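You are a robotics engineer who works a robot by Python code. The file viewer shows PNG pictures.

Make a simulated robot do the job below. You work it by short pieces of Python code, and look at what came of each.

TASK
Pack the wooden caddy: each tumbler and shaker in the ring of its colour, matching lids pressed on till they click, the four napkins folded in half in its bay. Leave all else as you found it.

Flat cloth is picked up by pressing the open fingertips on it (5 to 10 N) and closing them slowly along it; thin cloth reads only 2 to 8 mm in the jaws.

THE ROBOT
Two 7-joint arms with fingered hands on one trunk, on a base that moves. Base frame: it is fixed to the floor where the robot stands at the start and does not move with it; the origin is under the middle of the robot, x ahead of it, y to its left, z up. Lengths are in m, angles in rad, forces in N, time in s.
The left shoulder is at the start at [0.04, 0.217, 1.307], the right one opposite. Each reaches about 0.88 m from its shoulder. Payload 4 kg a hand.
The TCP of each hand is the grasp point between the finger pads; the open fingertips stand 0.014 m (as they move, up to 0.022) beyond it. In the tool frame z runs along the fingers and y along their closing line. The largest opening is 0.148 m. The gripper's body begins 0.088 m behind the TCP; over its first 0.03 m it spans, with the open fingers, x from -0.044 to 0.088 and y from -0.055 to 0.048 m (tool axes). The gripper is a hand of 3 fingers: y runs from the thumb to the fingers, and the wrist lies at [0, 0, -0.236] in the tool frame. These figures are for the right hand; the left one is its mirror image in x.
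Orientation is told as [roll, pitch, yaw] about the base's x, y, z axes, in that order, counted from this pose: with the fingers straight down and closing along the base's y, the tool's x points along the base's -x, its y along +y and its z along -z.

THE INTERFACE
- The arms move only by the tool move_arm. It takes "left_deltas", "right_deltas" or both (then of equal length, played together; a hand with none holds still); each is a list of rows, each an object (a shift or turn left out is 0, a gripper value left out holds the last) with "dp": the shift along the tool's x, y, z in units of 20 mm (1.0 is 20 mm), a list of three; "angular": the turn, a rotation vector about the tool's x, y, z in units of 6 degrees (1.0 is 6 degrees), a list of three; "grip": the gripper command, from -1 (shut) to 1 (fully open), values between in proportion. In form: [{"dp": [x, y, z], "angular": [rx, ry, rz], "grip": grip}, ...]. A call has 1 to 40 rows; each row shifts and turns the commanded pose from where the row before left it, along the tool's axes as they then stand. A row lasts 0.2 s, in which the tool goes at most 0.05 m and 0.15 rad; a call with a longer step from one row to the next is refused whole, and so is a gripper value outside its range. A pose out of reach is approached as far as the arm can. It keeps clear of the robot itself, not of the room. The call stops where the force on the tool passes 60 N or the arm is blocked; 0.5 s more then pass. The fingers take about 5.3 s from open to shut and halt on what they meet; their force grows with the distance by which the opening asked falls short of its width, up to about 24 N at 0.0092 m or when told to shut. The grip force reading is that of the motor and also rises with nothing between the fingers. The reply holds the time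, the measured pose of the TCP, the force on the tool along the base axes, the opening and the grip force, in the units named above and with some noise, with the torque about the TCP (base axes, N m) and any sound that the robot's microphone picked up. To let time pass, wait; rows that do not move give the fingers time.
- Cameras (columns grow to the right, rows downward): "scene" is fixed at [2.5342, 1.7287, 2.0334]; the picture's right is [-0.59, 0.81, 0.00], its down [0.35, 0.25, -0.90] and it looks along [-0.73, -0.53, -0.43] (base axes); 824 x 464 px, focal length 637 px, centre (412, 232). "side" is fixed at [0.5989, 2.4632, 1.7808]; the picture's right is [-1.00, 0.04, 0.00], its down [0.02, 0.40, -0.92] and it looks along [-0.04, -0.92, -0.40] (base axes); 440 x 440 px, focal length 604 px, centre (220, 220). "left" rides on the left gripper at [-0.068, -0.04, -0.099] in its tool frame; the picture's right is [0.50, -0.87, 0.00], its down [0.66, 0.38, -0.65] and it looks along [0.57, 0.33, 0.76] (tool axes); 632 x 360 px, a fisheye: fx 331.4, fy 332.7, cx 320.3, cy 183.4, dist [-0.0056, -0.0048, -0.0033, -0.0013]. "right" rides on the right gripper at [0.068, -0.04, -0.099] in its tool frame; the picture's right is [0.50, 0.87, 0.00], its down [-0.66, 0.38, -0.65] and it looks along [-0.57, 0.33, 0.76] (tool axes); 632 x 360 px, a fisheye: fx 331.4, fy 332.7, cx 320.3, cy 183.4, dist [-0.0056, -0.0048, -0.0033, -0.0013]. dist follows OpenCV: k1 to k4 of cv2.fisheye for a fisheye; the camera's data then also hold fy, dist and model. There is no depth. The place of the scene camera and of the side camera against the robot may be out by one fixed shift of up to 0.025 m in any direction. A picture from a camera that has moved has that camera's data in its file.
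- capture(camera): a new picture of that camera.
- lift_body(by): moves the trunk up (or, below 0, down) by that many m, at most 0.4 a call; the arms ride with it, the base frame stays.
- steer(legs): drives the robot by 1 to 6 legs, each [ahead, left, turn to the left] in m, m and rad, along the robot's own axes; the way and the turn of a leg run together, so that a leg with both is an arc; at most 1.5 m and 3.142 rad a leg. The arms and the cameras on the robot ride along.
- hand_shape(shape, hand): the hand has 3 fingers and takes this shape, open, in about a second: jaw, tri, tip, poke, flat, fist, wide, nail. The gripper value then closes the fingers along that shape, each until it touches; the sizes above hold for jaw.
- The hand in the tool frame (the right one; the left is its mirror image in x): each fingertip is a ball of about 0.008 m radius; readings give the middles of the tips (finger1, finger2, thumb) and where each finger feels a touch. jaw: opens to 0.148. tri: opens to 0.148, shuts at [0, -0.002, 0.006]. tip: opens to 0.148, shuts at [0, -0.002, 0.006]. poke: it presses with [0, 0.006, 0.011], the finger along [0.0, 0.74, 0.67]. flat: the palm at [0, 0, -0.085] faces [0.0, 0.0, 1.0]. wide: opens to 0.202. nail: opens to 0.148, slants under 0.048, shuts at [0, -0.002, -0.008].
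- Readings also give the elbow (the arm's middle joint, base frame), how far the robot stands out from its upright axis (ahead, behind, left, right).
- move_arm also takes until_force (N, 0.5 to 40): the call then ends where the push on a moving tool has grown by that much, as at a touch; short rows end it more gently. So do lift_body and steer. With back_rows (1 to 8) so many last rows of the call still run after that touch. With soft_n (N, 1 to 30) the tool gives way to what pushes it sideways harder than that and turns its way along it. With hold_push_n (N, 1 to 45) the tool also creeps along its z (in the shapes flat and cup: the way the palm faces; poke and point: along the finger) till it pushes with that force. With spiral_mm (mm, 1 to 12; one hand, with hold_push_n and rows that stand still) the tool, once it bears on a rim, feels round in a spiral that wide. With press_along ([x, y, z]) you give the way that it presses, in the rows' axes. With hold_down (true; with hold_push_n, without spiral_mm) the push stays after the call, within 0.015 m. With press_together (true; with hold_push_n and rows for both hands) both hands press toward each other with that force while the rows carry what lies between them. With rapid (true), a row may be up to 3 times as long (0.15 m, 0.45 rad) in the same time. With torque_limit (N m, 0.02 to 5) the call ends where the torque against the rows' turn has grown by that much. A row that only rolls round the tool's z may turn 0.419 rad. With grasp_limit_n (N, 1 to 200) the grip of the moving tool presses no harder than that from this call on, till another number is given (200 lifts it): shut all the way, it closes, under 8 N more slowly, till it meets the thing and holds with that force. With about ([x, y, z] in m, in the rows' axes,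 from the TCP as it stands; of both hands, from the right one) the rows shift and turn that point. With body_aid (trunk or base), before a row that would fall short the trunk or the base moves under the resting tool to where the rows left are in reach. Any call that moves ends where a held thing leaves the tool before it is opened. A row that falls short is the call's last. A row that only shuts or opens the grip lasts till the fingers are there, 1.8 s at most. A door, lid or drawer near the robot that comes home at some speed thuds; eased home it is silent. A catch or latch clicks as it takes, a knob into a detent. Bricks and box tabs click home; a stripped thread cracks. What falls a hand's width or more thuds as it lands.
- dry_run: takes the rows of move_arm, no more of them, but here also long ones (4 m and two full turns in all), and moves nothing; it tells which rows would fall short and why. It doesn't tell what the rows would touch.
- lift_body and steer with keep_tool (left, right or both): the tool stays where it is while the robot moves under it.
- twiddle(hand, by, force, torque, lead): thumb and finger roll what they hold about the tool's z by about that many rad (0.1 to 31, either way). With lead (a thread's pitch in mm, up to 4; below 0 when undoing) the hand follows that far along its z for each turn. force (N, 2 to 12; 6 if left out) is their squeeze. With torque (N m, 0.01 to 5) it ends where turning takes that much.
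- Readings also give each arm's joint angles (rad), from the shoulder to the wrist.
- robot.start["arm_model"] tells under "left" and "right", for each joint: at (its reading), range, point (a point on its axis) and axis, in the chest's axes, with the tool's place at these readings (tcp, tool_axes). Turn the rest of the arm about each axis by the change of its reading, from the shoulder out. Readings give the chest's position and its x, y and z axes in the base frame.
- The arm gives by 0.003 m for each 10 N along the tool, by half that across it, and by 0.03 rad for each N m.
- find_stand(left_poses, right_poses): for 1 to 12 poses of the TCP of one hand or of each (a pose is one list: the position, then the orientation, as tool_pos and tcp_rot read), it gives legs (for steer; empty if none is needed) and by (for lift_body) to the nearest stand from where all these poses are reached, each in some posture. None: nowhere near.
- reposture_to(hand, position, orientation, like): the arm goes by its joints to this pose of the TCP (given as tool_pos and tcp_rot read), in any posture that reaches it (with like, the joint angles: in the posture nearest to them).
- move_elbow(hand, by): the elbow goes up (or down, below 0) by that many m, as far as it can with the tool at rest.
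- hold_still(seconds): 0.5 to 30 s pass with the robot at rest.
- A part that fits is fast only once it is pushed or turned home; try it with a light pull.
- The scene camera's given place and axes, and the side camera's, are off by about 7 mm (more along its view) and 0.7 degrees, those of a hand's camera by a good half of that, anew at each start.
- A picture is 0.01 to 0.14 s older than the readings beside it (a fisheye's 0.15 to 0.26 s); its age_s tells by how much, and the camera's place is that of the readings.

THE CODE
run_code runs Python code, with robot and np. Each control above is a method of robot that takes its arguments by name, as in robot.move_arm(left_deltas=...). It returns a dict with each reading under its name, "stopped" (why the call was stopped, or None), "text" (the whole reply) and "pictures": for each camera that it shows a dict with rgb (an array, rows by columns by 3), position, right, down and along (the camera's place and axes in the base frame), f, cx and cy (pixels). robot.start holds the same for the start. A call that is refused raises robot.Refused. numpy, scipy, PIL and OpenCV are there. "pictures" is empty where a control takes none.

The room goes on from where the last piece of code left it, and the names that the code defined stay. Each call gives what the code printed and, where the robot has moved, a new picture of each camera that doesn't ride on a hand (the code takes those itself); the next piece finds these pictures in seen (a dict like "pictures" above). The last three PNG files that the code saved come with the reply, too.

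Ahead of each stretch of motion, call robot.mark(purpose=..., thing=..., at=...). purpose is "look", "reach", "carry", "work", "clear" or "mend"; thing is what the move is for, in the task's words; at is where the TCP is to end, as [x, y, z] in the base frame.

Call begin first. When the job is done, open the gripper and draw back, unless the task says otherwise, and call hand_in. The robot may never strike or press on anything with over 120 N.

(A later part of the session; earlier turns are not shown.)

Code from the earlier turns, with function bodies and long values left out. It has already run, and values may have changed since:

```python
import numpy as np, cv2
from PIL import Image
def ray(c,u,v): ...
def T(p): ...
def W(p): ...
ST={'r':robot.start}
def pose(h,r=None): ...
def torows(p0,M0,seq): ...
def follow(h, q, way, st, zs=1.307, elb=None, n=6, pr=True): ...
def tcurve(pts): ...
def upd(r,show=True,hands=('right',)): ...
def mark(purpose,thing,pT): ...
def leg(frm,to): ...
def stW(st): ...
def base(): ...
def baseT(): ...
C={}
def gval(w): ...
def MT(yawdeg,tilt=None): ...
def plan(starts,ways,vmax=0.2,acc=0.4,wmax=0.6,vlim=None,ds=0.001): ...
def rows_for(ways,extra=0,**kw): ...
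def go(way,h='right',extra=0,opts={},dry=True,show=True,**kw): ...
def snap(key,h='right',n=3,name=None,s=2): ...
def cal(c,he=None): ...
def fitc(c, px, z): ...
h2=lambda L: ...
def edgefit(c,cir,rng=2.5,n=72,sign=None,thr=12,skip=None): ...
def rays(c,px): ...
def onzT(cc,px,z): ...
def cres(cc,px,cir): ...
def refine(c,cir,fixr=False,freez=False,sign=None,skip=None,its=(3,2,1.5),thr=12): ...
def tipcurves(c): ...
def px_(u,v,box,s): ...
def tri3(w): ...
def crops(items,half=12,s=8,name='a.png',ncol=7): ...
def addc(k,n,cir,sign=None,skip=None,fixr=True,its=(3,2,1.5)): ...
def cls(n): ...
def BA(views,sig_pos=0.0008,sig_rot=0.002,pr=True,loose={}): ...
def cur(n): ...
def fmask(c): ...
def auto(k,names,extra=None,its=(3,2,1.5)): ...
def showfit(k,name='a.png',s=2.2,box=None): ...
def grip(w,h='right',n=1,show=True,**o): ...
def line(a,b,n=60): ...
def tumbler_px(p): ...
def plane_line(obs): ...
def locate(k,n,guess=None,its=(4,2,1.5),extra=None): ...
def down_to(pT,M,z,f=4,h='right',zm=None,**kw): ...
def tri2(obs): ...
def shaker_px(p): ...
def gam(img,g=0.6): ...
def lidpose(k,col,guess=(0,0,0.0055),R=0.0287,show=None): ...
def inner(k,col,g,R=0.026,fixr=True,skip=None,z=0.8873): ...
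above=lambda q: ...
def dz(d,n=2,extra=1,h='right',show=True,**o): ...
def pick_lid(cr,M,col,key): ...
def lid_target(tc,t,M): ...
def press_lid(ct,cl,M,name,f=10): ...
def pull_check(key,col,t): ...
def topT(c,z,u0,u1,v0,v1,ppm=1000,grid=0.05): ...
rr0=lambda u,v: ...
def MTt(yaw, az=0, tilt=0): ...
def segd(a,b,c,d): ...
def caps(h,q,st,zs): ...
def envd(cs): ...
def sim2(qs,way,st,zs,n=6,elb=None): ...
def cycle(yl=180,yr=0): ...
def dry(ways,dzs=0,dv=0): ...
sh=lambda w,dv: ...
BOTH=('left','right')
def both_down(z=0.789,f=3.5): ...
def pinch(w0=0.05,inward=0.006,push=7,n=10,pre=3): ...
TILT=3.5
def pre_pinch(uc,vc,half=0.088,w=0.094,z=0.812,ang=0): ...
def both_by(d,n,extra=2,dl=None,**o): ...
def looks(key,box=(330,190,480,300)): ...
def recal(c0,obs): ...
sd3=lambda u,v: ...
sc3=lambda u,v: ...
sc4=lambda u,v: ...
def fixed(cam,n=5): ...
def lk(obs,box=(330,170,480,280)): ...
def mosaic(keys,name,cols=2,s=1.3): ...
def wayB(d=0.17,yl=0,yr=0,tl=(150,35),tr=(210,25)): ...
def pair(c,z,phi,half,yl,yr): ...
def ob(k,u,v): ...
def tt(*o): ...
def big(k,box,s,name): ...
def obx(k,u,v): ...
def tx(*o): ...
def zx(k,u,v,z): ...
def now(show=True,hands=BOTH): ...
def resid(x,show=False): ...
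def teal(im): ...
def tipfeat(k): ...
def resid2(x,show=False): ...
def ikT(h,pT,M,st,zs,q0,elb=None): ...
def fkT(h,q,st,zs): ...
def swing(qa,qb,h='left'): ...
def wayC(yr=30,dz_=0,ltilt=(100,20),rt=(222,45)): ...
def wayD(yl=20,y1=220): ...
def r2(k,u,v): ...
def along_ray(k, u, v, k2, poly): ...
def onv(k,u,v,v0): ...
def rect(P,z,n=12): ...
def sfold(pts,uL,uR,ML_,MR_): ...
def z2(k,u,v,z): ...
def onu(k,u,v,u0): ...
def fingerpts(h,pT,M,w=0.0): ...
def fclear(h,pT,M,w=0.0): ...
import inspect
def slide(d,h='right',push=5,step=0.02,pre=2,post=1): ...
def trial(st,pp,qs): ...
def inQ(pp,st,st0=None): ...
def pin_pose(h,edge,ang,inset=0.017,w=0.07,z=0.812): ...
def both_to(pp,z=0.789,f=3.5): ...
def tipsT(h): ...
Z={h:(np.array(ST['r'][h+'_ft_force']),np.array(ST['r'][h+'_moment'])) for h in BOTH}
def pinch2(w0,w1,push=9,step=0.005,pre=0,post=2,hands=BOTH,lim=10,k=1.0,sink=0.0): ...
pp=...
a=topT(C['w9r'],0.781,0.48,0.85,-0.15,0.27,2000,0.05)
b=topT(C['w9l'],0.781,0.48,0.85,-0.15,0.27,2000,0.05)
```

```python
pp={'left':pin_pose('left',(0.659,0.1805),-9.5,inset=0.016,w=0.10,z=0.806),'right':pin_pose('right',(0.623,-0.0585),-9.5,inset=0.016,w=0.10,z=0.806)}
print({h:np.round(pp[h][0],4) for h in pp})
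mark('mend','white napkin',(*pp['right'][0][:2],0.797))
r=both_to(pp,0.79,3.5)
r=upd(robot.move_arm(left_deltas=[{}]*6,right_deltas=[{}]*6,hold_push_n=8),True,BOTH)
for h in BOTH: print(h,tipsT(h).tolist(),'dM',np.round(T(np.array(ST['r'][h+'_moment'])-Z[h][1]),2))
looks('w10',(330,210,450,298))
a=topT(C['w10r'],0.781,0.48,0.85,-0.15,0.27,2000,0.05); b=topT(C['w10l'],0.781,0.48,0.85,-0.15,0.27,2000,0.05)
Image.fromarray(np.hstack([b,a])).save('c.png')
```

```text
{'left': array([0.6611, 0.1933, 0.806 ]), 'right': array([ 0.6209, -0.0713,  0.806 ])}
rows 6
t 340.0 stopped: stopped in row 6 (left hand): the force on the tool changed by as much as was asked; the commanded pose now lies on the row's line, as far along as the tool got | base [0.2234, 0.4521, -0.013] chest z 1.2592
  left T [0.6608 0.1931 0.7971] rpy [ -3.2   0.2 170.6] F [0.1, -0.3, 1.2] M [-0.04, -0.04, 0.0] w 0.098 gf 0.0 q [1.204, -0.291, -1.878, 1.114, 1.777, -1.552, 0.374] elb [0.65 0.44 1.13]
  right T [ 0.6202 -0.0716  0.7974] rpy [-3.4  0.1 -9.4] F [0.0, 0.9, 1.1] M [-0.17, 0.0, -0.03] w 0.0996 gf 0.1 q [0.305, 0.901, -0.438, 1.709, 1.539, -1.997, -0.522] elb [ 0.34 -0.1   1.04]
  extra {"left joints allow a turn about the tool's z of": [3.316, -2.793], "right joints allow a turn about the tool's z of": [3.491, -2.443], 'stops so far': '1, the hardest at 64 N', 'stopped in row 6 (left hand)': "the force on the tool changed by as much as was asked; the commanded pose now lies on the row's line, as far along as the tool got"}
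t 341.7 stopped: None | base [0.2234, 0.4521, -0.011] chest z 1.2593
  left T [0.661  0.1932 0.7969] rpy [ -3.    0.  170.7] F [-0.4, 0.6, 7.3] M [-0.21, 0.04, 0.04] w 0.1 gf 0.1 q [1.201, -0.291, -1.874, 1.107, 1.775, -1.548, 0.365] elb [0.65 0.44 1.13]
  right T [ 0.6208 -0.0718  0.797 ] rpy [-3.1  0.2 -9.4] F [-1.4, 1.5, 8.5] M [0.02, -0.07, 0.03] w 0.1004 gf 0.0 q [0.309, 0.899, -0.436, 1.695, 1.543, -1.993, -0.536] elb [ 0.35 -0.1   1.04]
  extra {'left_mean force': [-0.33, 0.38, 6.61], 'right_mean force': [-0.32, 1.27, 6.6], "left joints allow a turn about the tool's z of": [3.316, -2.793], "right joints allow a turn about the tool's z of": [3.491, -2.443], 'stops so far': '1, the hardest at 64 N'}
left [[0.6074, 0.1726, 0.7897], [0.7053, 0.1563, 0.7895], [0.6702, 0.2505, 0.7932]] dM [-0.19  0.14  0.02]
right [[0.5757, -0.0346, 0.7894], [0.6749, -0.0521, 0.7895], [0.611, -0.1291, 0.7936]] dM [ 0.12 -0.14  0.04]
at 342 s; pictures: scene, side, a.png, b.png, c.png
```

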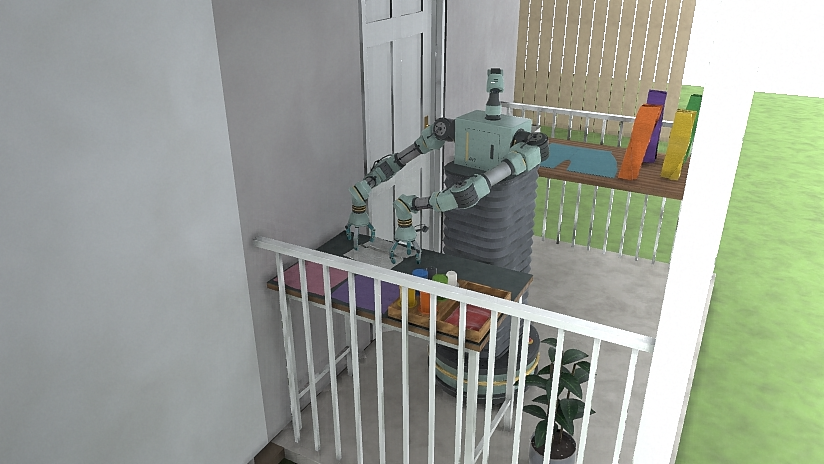

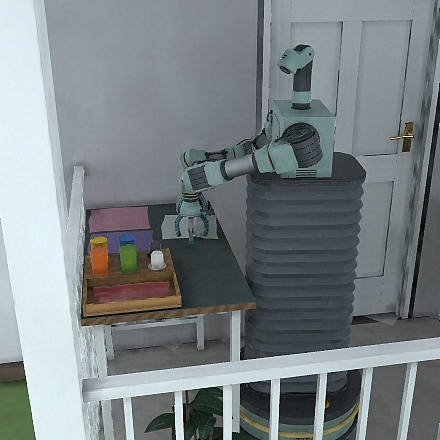

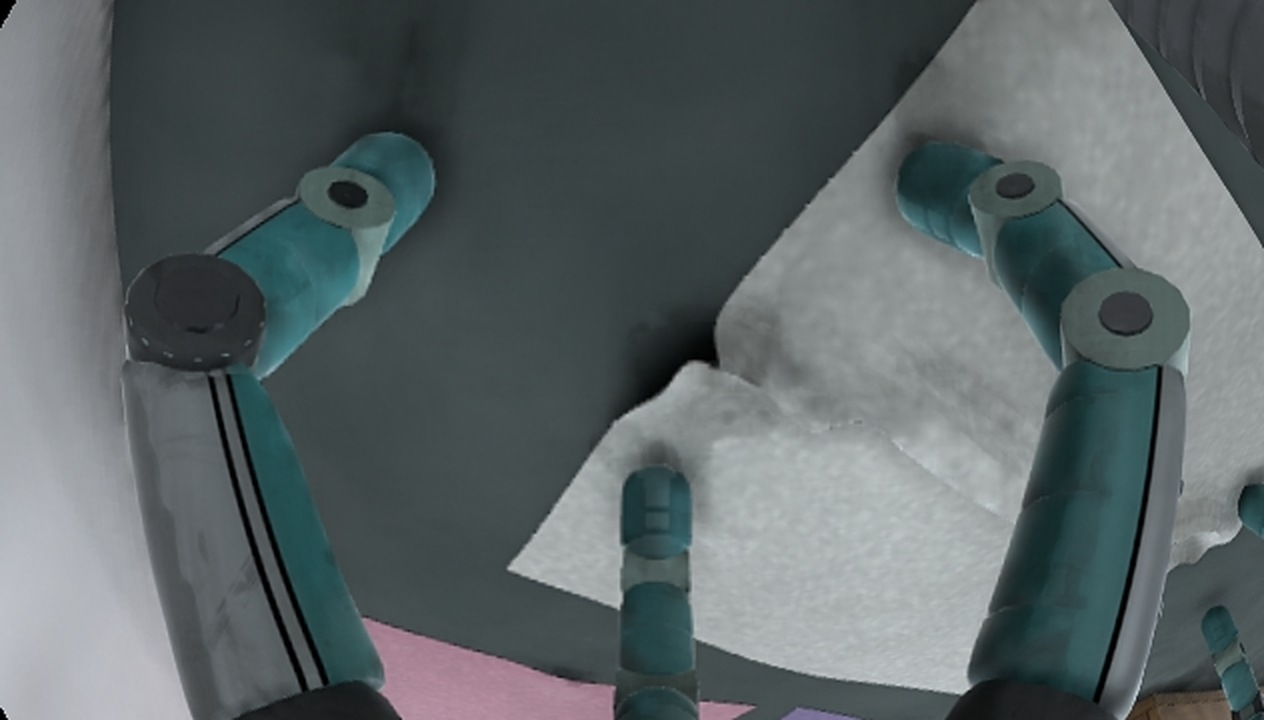

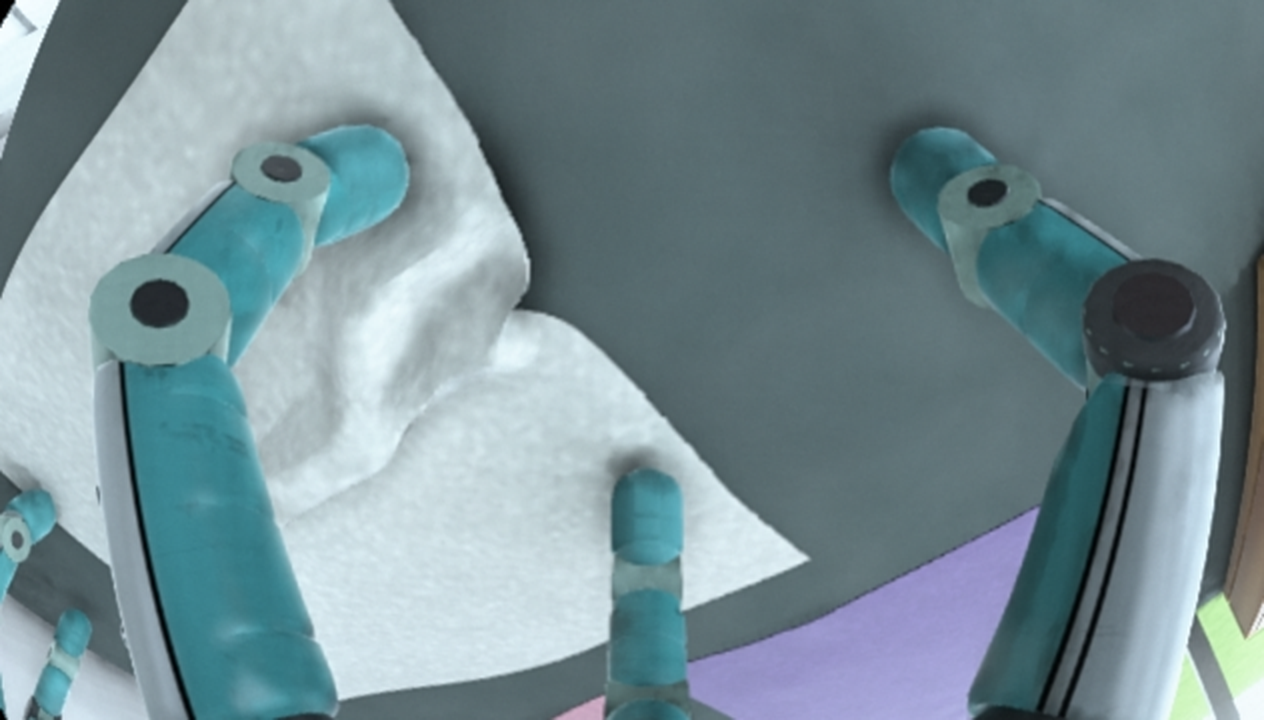

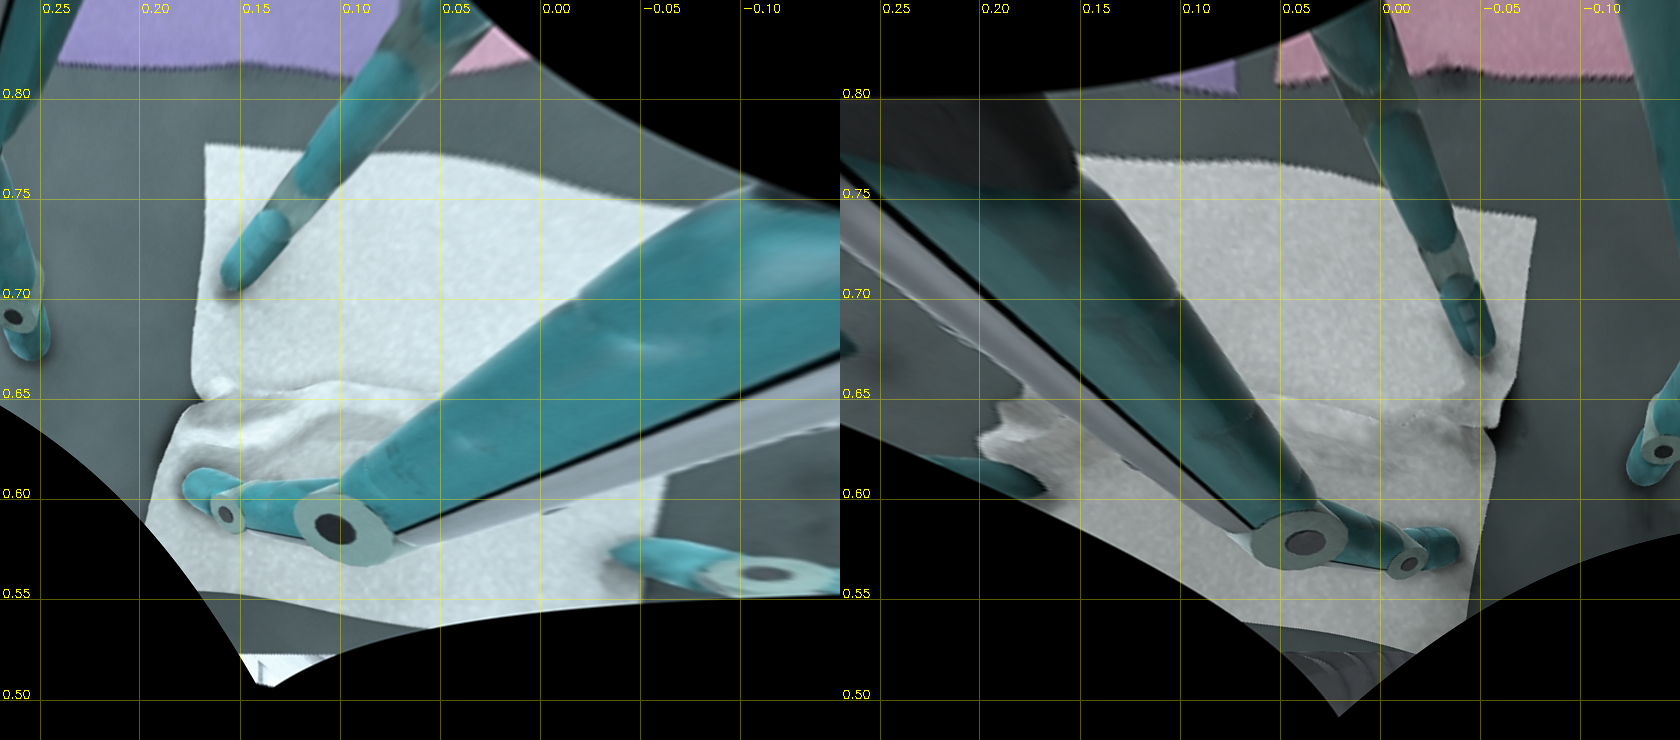

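```python
mark('mend','white napkin',(0.625,-0.047,0.796))
r=pinch2(0.10,0.07,push=9,step=0.005,k=1.1,sink=0.001,pre=1,post=2)
for h in BOTH: print(h,tipsT(h).tolist(),'dM',np.round(T(np.array(ST['r'][h+'_moment'])-Z[h][1]),2))
looks('w11',(330,210,450,298))
a=topT(C['w11r'],0.781,0.48,0.85,-0.15,0.27,2000,0.05); b=topT(C['w11l'],0.781,0.48,0.85,-0.15,0.27,2000,0.05)
Image.fromarray(np.hstack([b,a])).save('c.png')
```

```text
t 344.2 stopped: None | base [0.2234, 0.4521, -0.013] chest z 1.2593
  left T [0.661  0.1861 0.7966] rpy [ -3.1   0.3 170.6] F [1.3, 2.5, 10.9] M [-0.15, 0.08, 0.02] w 0.0684 gf 0.0 q [1.194, -0.316, -1.873, 1.068, 1.775, -1.552, 0.354] elb [0.64 0.44 1.13]
  right T [ 0.6226 -0.0645  0.7964] rpy [-3.4 -0.1 -9.4] F [-0.1, -1.7, 10.1] M [0.04, -0.02, -0.02] w 0.068 gf 0.1 q [0.312, 0.89, -0.45, 1.712, 1.532, -2.0, -0.508] elb [ 0.35 -0.09  1.04]
  extra {'left_mean force': [0.24, 2.43, 10.81], 'left_touch': [[-0.0326, 0.0253, 0.0153], None, None], 'right_mean force': [-0.3, 0.14, 7.57], 'right_touch': [None, [-0.0337, 0.0251, 0.0151], None], "left joints allow a turn about the tool's z of": [3.316, -2.618], "right joints allow a turn about the tool's z of": [3.491, -2.443], 'stops so far': '1, the hardest at 64 N'}
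left [[0.6229, 0.1723, 0.7888], [0.6935, 0.1599, 0.7897], [0.6678, 0.2289, 0.7935]] dM [-0.13  0.17  0.  ]
right [[0.5915, -0.0382, 0.7901], [0.66, -0.0496, 0.7897], [0.6159, -0.1073, 0.7934]] dM [ 0.15 -0.09 -0.01]
at 345 s; pictures: scene, side, a.png, b.png, c.png
```

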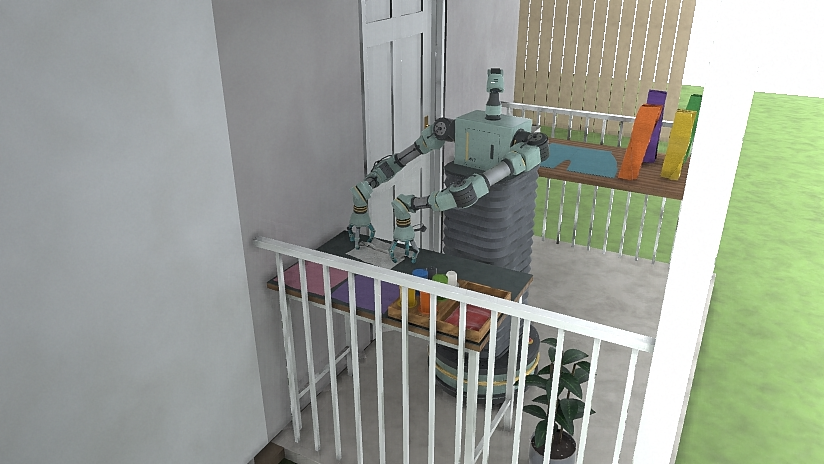

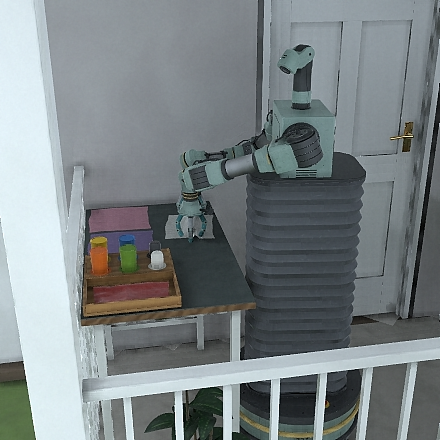

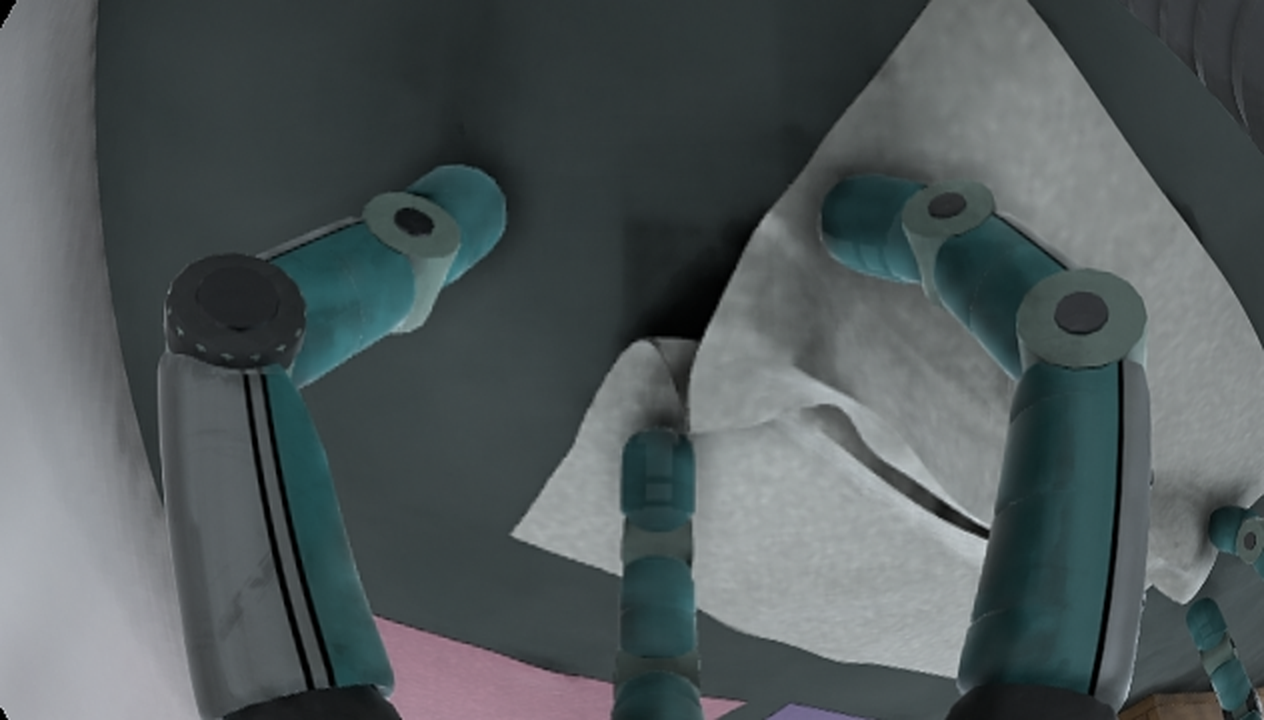

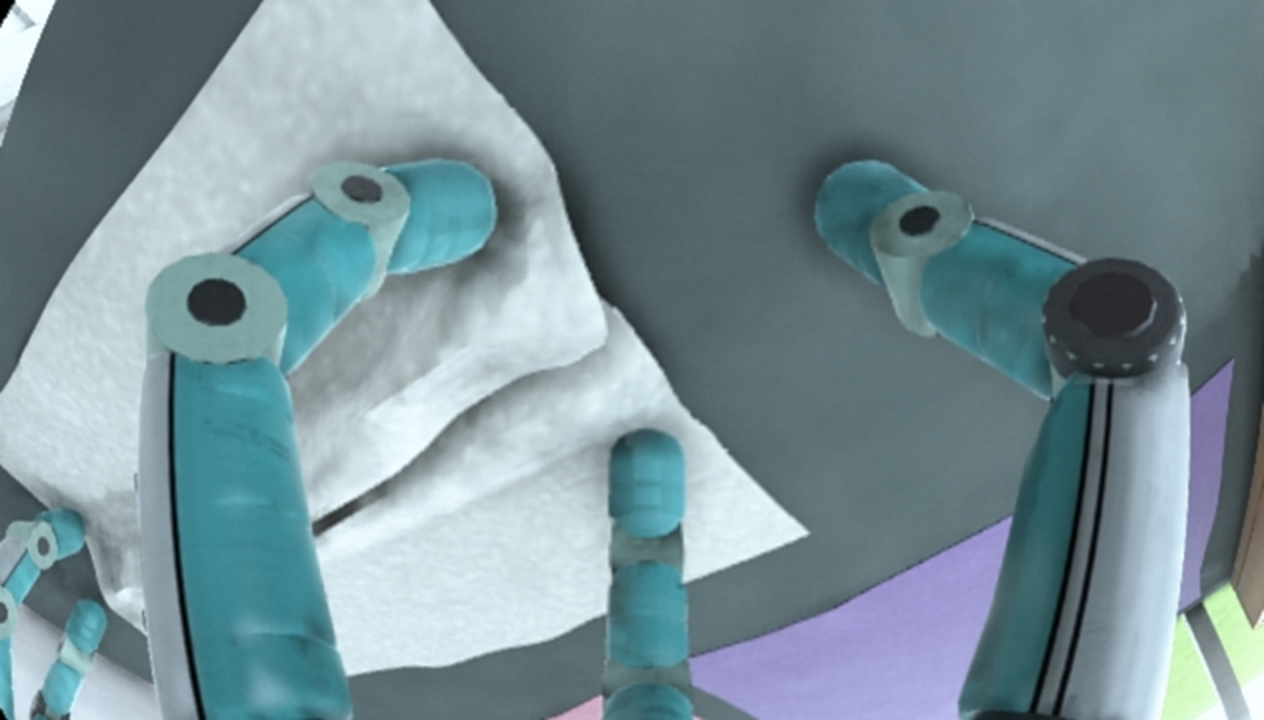

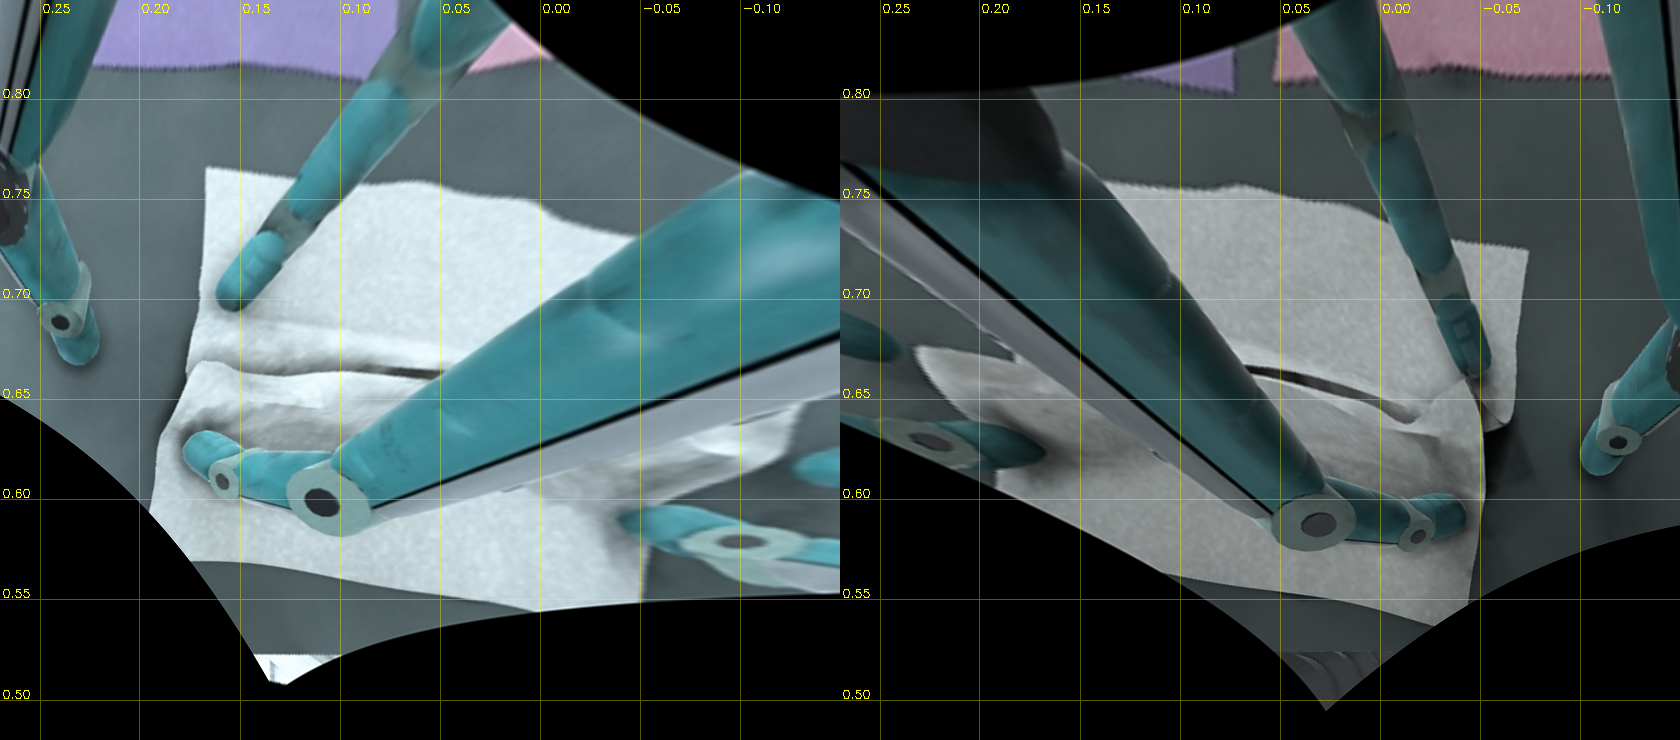

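```python
big('w11r',(280,70,520,290),5,'a.png'); big('w11l',(130,60,380,290),5,'b.png')
C['w11r_']=C['w11r'];C['w11l_']=C['w11l']
big('w11r_',(530,240,632,330),8,'t1.png'); big('w11l_',(0,240,102,330),8,'t2.png')
C['w11s_']=C['w11s']; big('w11s_',(345,228,425,272),14,'t3.png')
Image.fromarray(np.hstack([np.array(Image.open('t2.png')),np.array(Image.open('t1.png'))])).save('c.png')
for n in('a.png','b.png'): Image.open(n).save(n)
Image.open('c.png').save('c.png')
```

```text
at 345 s; pictures: a.png, b.png, c.png
```

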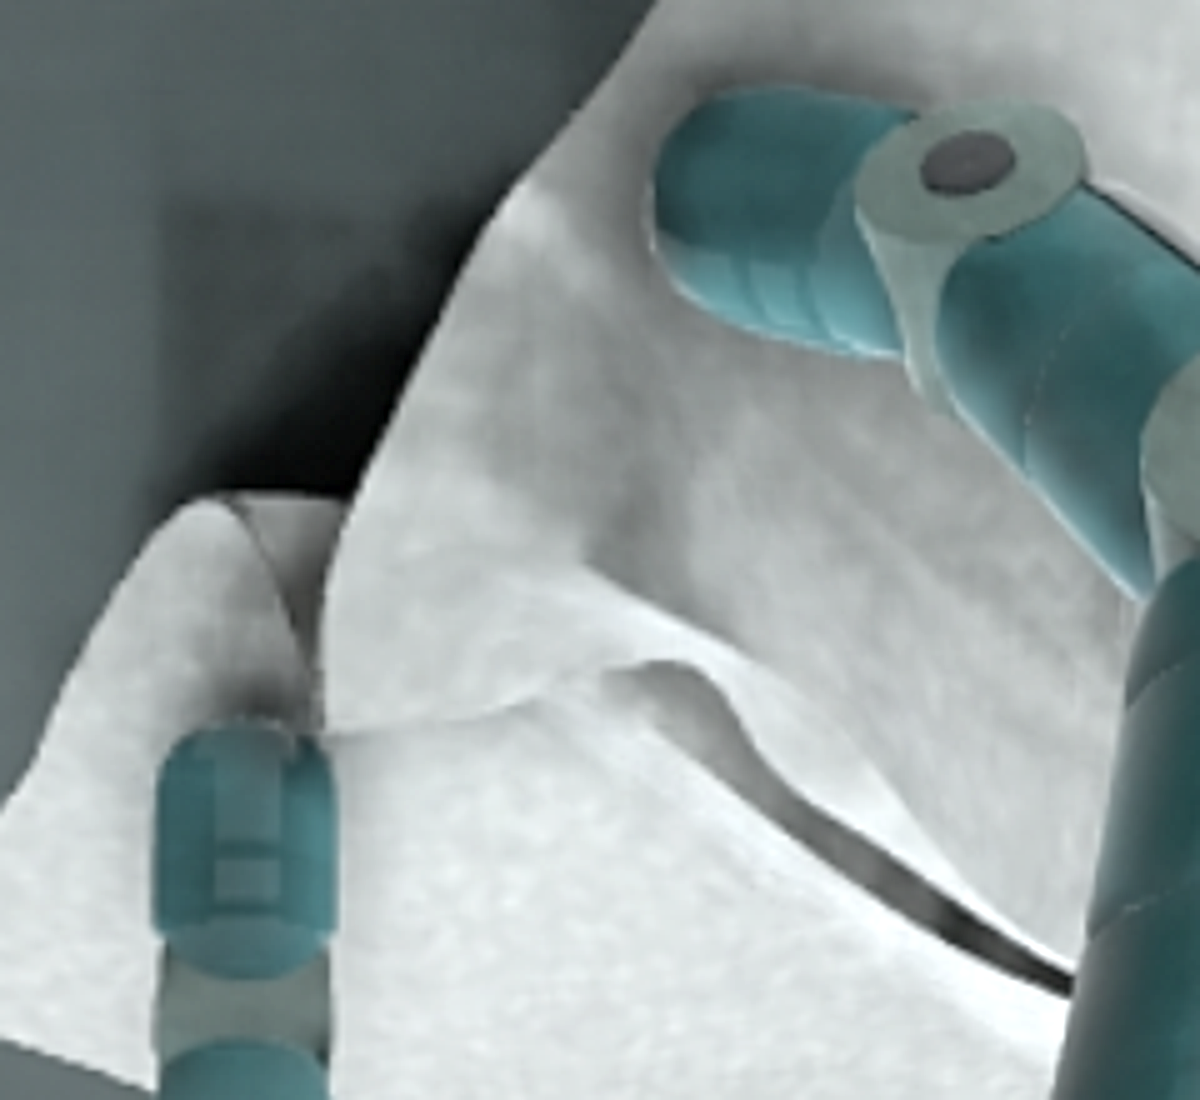

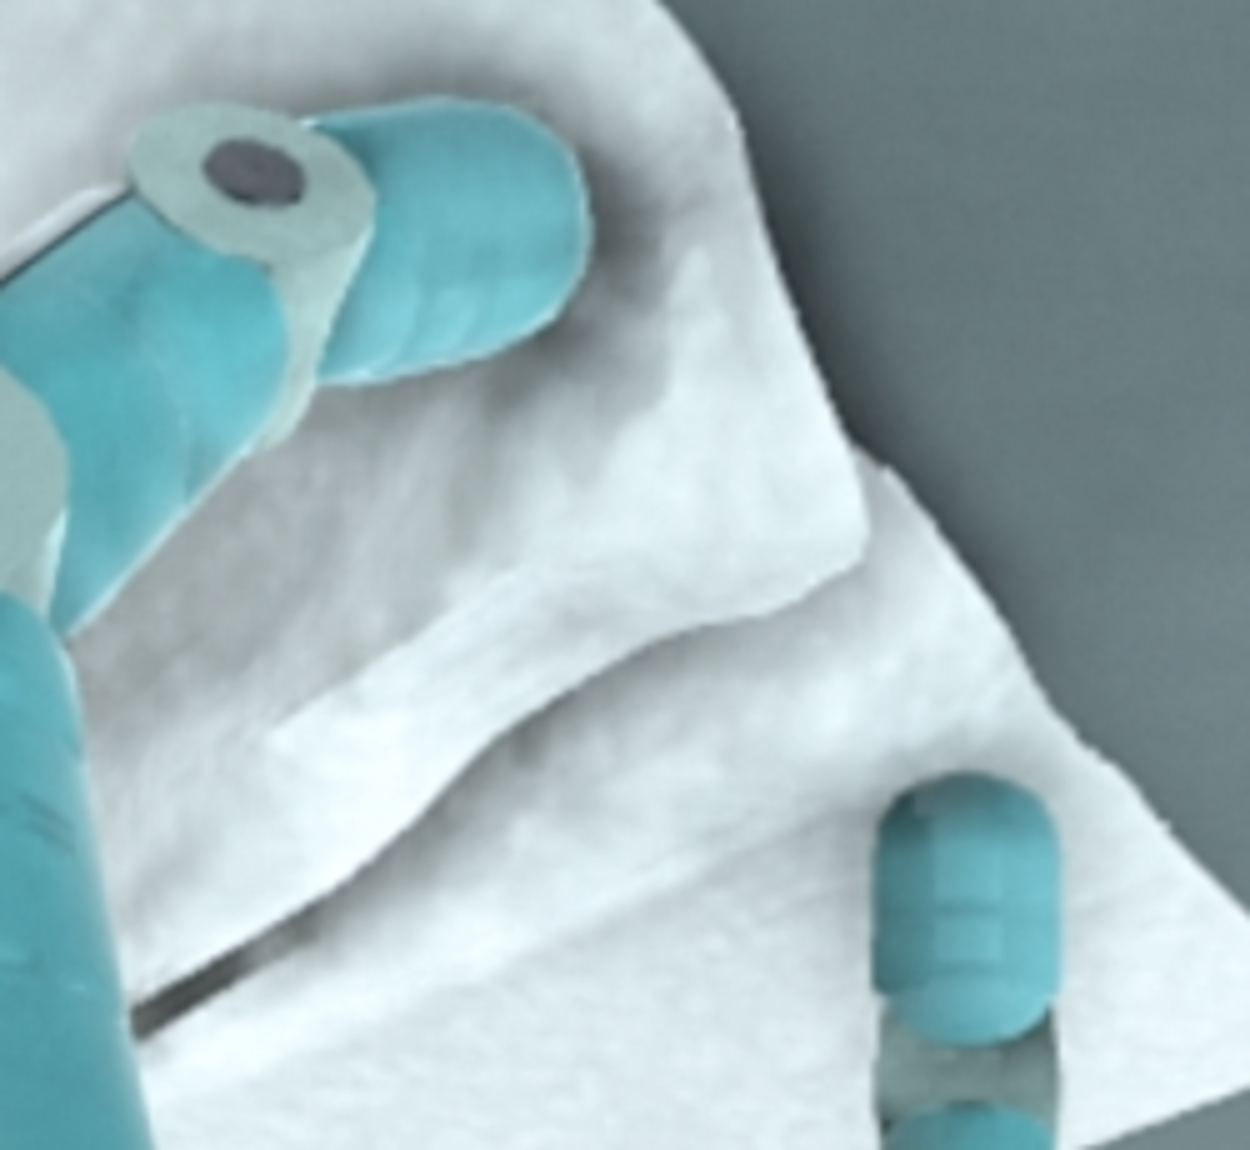

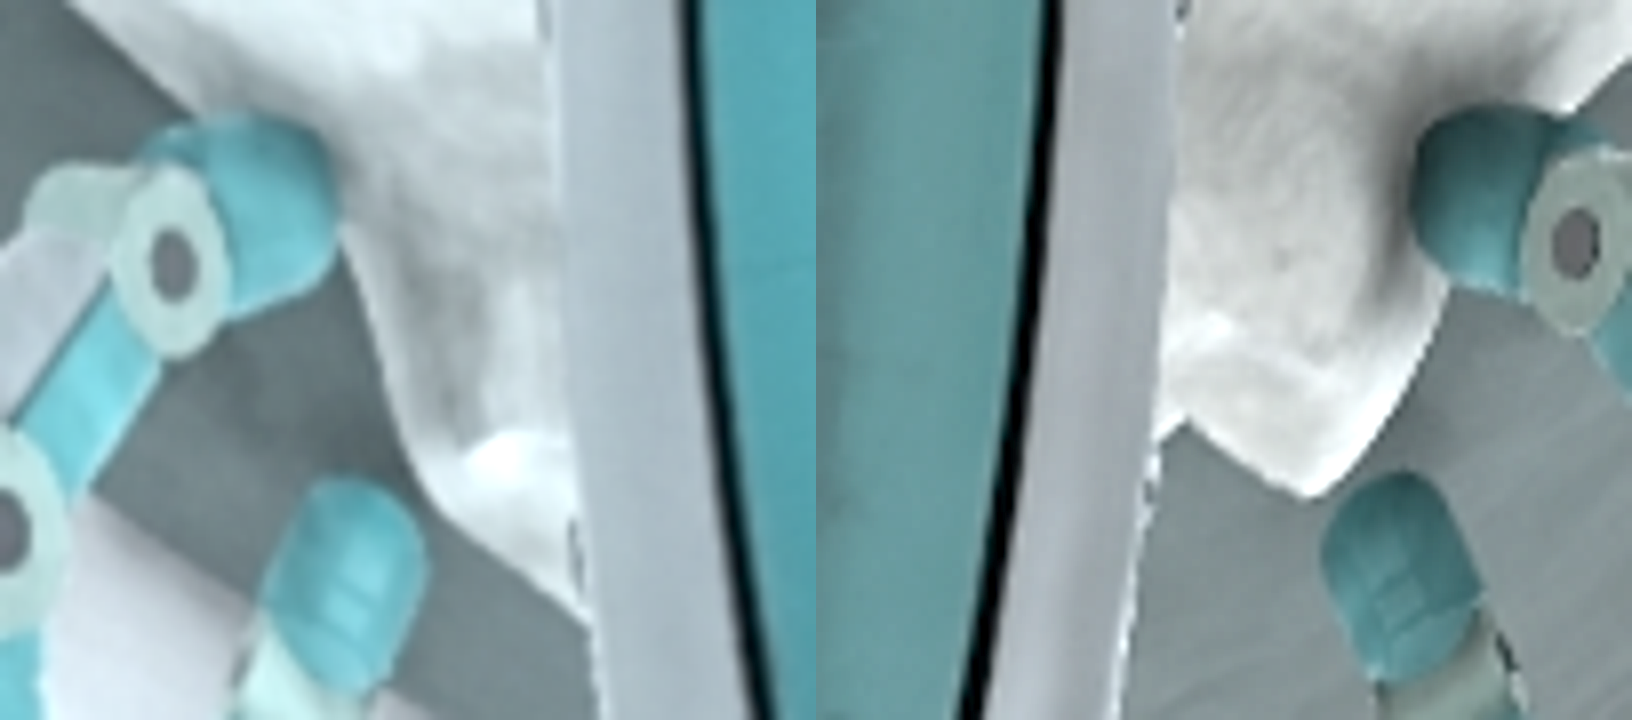

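View t3.png

```text
The path t3.png is not an absolute path, it should start with `/`. Maybe you meant /t3.png?
```

```python
print('left apex',tx(('w11l',862,560),('w11r_',1310-816,495)))
# profile of the right edge: intersect right-cam rays with the upright plane through the edge
def onplane(k,u,v,p0,n):
    c,a,b=obx(k,u,v); o=T(c['position']); d=T(ray(c,a,b)); n=np.array(n,float)
    return np.round(o+d*((np.array(p0)-o)@n)/(d@n),3).tolist()
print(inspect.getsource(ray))
for px_ in [(600,90),(520,180),(430,340),(350,500),(325,620),(325,735),(215,495),(120,580),(30,770)]:
    print('R',px_,onplane('w11r',*px_,(0.625,-0.059,0.78),(0.165,0.986,0)))
for px_ in [(660,0),(735,110),(780,290),(850,440),(868,520),(862,560),(888,470),(980,590),(1060,720)]:
    print('L',px_,onplane('w11l',*px_,(0.659,0.181,0.78),(0.165,0.986,0)))
print(tx(('w11l_',440,505),('w11r',335,560)),tx(('w11l_',590,620),('w11r',325,735)))
Image.open('t3.png').save('a.png')
```

```text
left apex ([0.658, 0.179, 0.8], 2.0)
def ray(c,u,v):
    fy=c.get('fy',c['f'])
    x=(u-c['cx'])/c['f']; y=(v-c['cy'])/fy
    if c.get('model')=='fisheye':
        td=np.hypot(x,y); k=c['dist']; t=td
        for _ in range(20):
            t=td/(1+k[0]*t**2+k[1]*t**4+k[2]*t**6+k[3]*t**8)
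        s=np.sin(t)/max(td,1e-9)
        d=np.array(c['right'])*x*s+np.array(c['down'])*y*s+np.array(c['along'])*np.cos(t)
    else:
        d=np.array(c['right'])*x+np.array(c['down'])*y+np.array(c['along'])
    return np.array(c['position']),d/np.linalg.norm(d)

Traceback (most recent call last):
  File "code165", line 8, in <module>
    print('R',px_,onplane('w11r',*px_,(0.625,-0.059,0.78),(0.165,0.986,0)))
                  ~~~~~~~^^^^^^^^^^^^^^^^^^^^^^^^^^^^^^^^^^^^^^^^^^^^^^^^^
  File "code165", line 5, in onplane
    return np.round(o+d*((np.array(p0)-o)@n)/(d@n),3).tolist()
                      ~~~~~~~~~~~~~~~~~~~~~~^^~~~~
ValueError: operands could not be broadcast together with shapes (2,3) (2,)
at 345 s; pictures: none, as the robot has not moved
```

```python
def onplane(k,u,v,p0,n):
    o,d=ray(*obx(k,u,v)); o=T(o); d=T(d); n=np.array(n,float)
    return np.round(o+d*((np.array(p0)-o)@n)/(d@n),3).tolist()
for px_ in [(600,90),(520,180),(430,340),(350,500),(325,620),(325,735),(215,495),(120,580),(30,770)]:
    print('R',px_,onplane('w11r',*px_,(0.625,-0.059,0.78),(0.165,0.986,0)))
for px_ in [(660,0),(735,110),(780,290),(850,440),(868,520),(862,560),(888,470),(980,590),(1060,720)]:
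    print('L',px_,onplane('w11l',*px_,(0.659,0.181,0.78),(0.165,0.986,0)))
print(tx(('w11l_',440,505),('w11r',335,560)),tx(('w11l_',590,620),('w11r',325,735)))
Image.open('t3.png').save('a.png')
```

```text
R (600, 90) [0.587, -0.053, 0.789]
R (520, 180) [0.597, -0.054, 0.788]
R (430, 340) [0.609, -0.056, 0.794]
R (350, 500) [0.62, -0.058, 0.801]
R (325, 620) [0.623, -0.059, 0.811]
R (325, 735) [0.623, -0.059, 0.823]
R (215, 495) [0.642, -0.062, 0.775]
R (120, 580) [0.662, -0.065, 0.767]
R (30, 770) [0.678, -0.068, 0.781]
L (660, 0) [0.624, 0.187, 0.765]
L (735, 110) [0.636, 0.185, 0.766]
L (780, 290) [0.644, 0.184, 0.785]
L (850, 440) [0.654, 0.182, 0.793]
L (868, 520) [0.656, 0.181, 0.8]
L (862, 560) [0.656, 0.182, 0.805]
L (888, 470) [0.659, 0.181, 0.79]
L (980, 590) [0.674, 0.179, 0.789]
L (1060, 720) [0.687, 0.176, 0.793]
([0.621, -0.058, 0.803], 5.7) ([0.638, -0.052, 0.806], 0.2)
at 345 s; pictures: a.png
```

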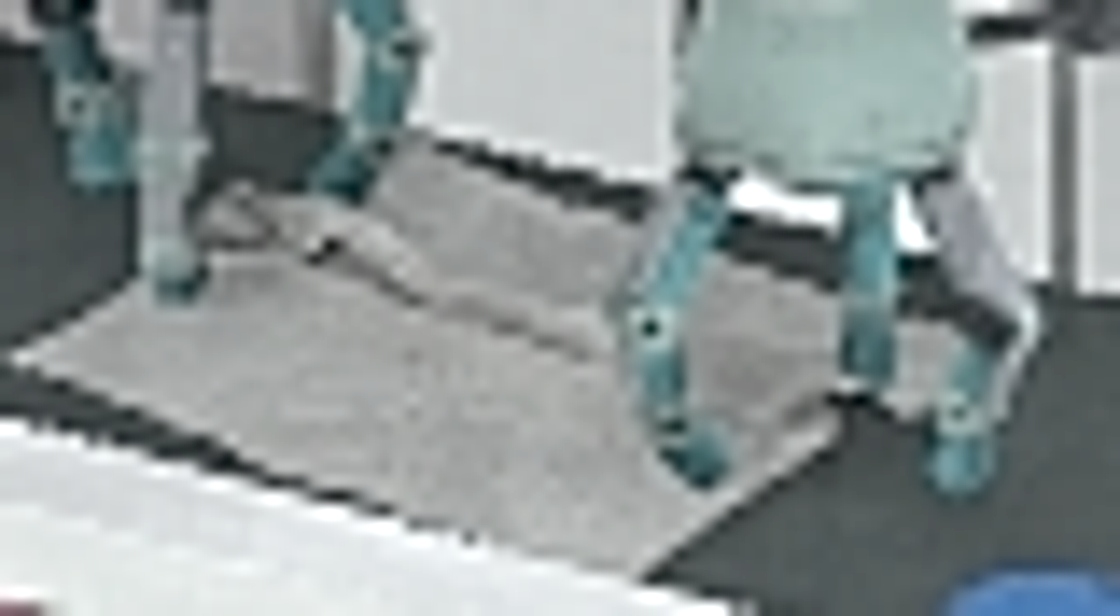

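```python
gl=(np.array([0.657,0.162,0.804]),MT(140.5)); gr=(np.array([0.627,-0.038,0.804]),MT(20.5))
pl,Ml=pose('left'); pr,Mr=pose('right'); pl=T(pl); pr=T(pr)
mark('mend','white napkin',(0.627,-0.038,0.798))
r=go({'left':[(pl+[0,0,0.007],None),(gl[0],gl[1],0.062)],'right':[(pr+[0,0,0.007],None),(gr[0],gr[1],0.062)]},vmax=0.1,wmax=0.7,extra=2)
for h in BOTH: print(h,tipsT(h).tolist())
looks('w12',(330,210,450,298))
```

```text
rows 8
t 346.7 stopped: None | base [0.2234, 0.4521, -0.011] chest z 1.2599
  left T [0.6555 0.1614 0.7993] rpy [ -0.3  -0.5 140.5] F [0.0, 0.0, 0.3] M [-0.01, -0.04, 0.01] w 0.0624 gf 0.1 q [1.155, -0.351, -1.805, 1.004, 1.738, -1.557, -0.211] elb [0.63 0.43 1.12]
  right T [ 0.6265 -0.0367  0.799 ] rpy [ 0.1  0.2 20.4] F [0.1, 0.4, -0.1] M [-0.1, 0.0, -0.04] w 0.0612 gf 0.0 q [0.323, 0.874, -0.466, 1.747, 1.583, -2.005, -0.981] elb [ 0.35 -0.09  1.04]
  extra {'left_mean force': [0.01, 0.15, 0.15], 'right_mean force': [0.11, 0.59, -0.52], "left joints allow a turn about the tool's z of": [2.793, -3.142], "right joints allow a turn about the tool's z of": [3.84, -1.92], 'stops so far': '1, the hardest at 64 N'}
left [[0.6183, 0.1673, 0.7936], [0.6699, 0.1256, 0.7933], [0.6802, 0.1914, 0.7935]]
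right [[0.5887, -0.0306, 0.7928], [0.6511, -0.0066, 0.7924], [0.6397, -0.0733, 0.793]]
at 347 s; pictures: scene, side, a.png, b.png, c.png
```

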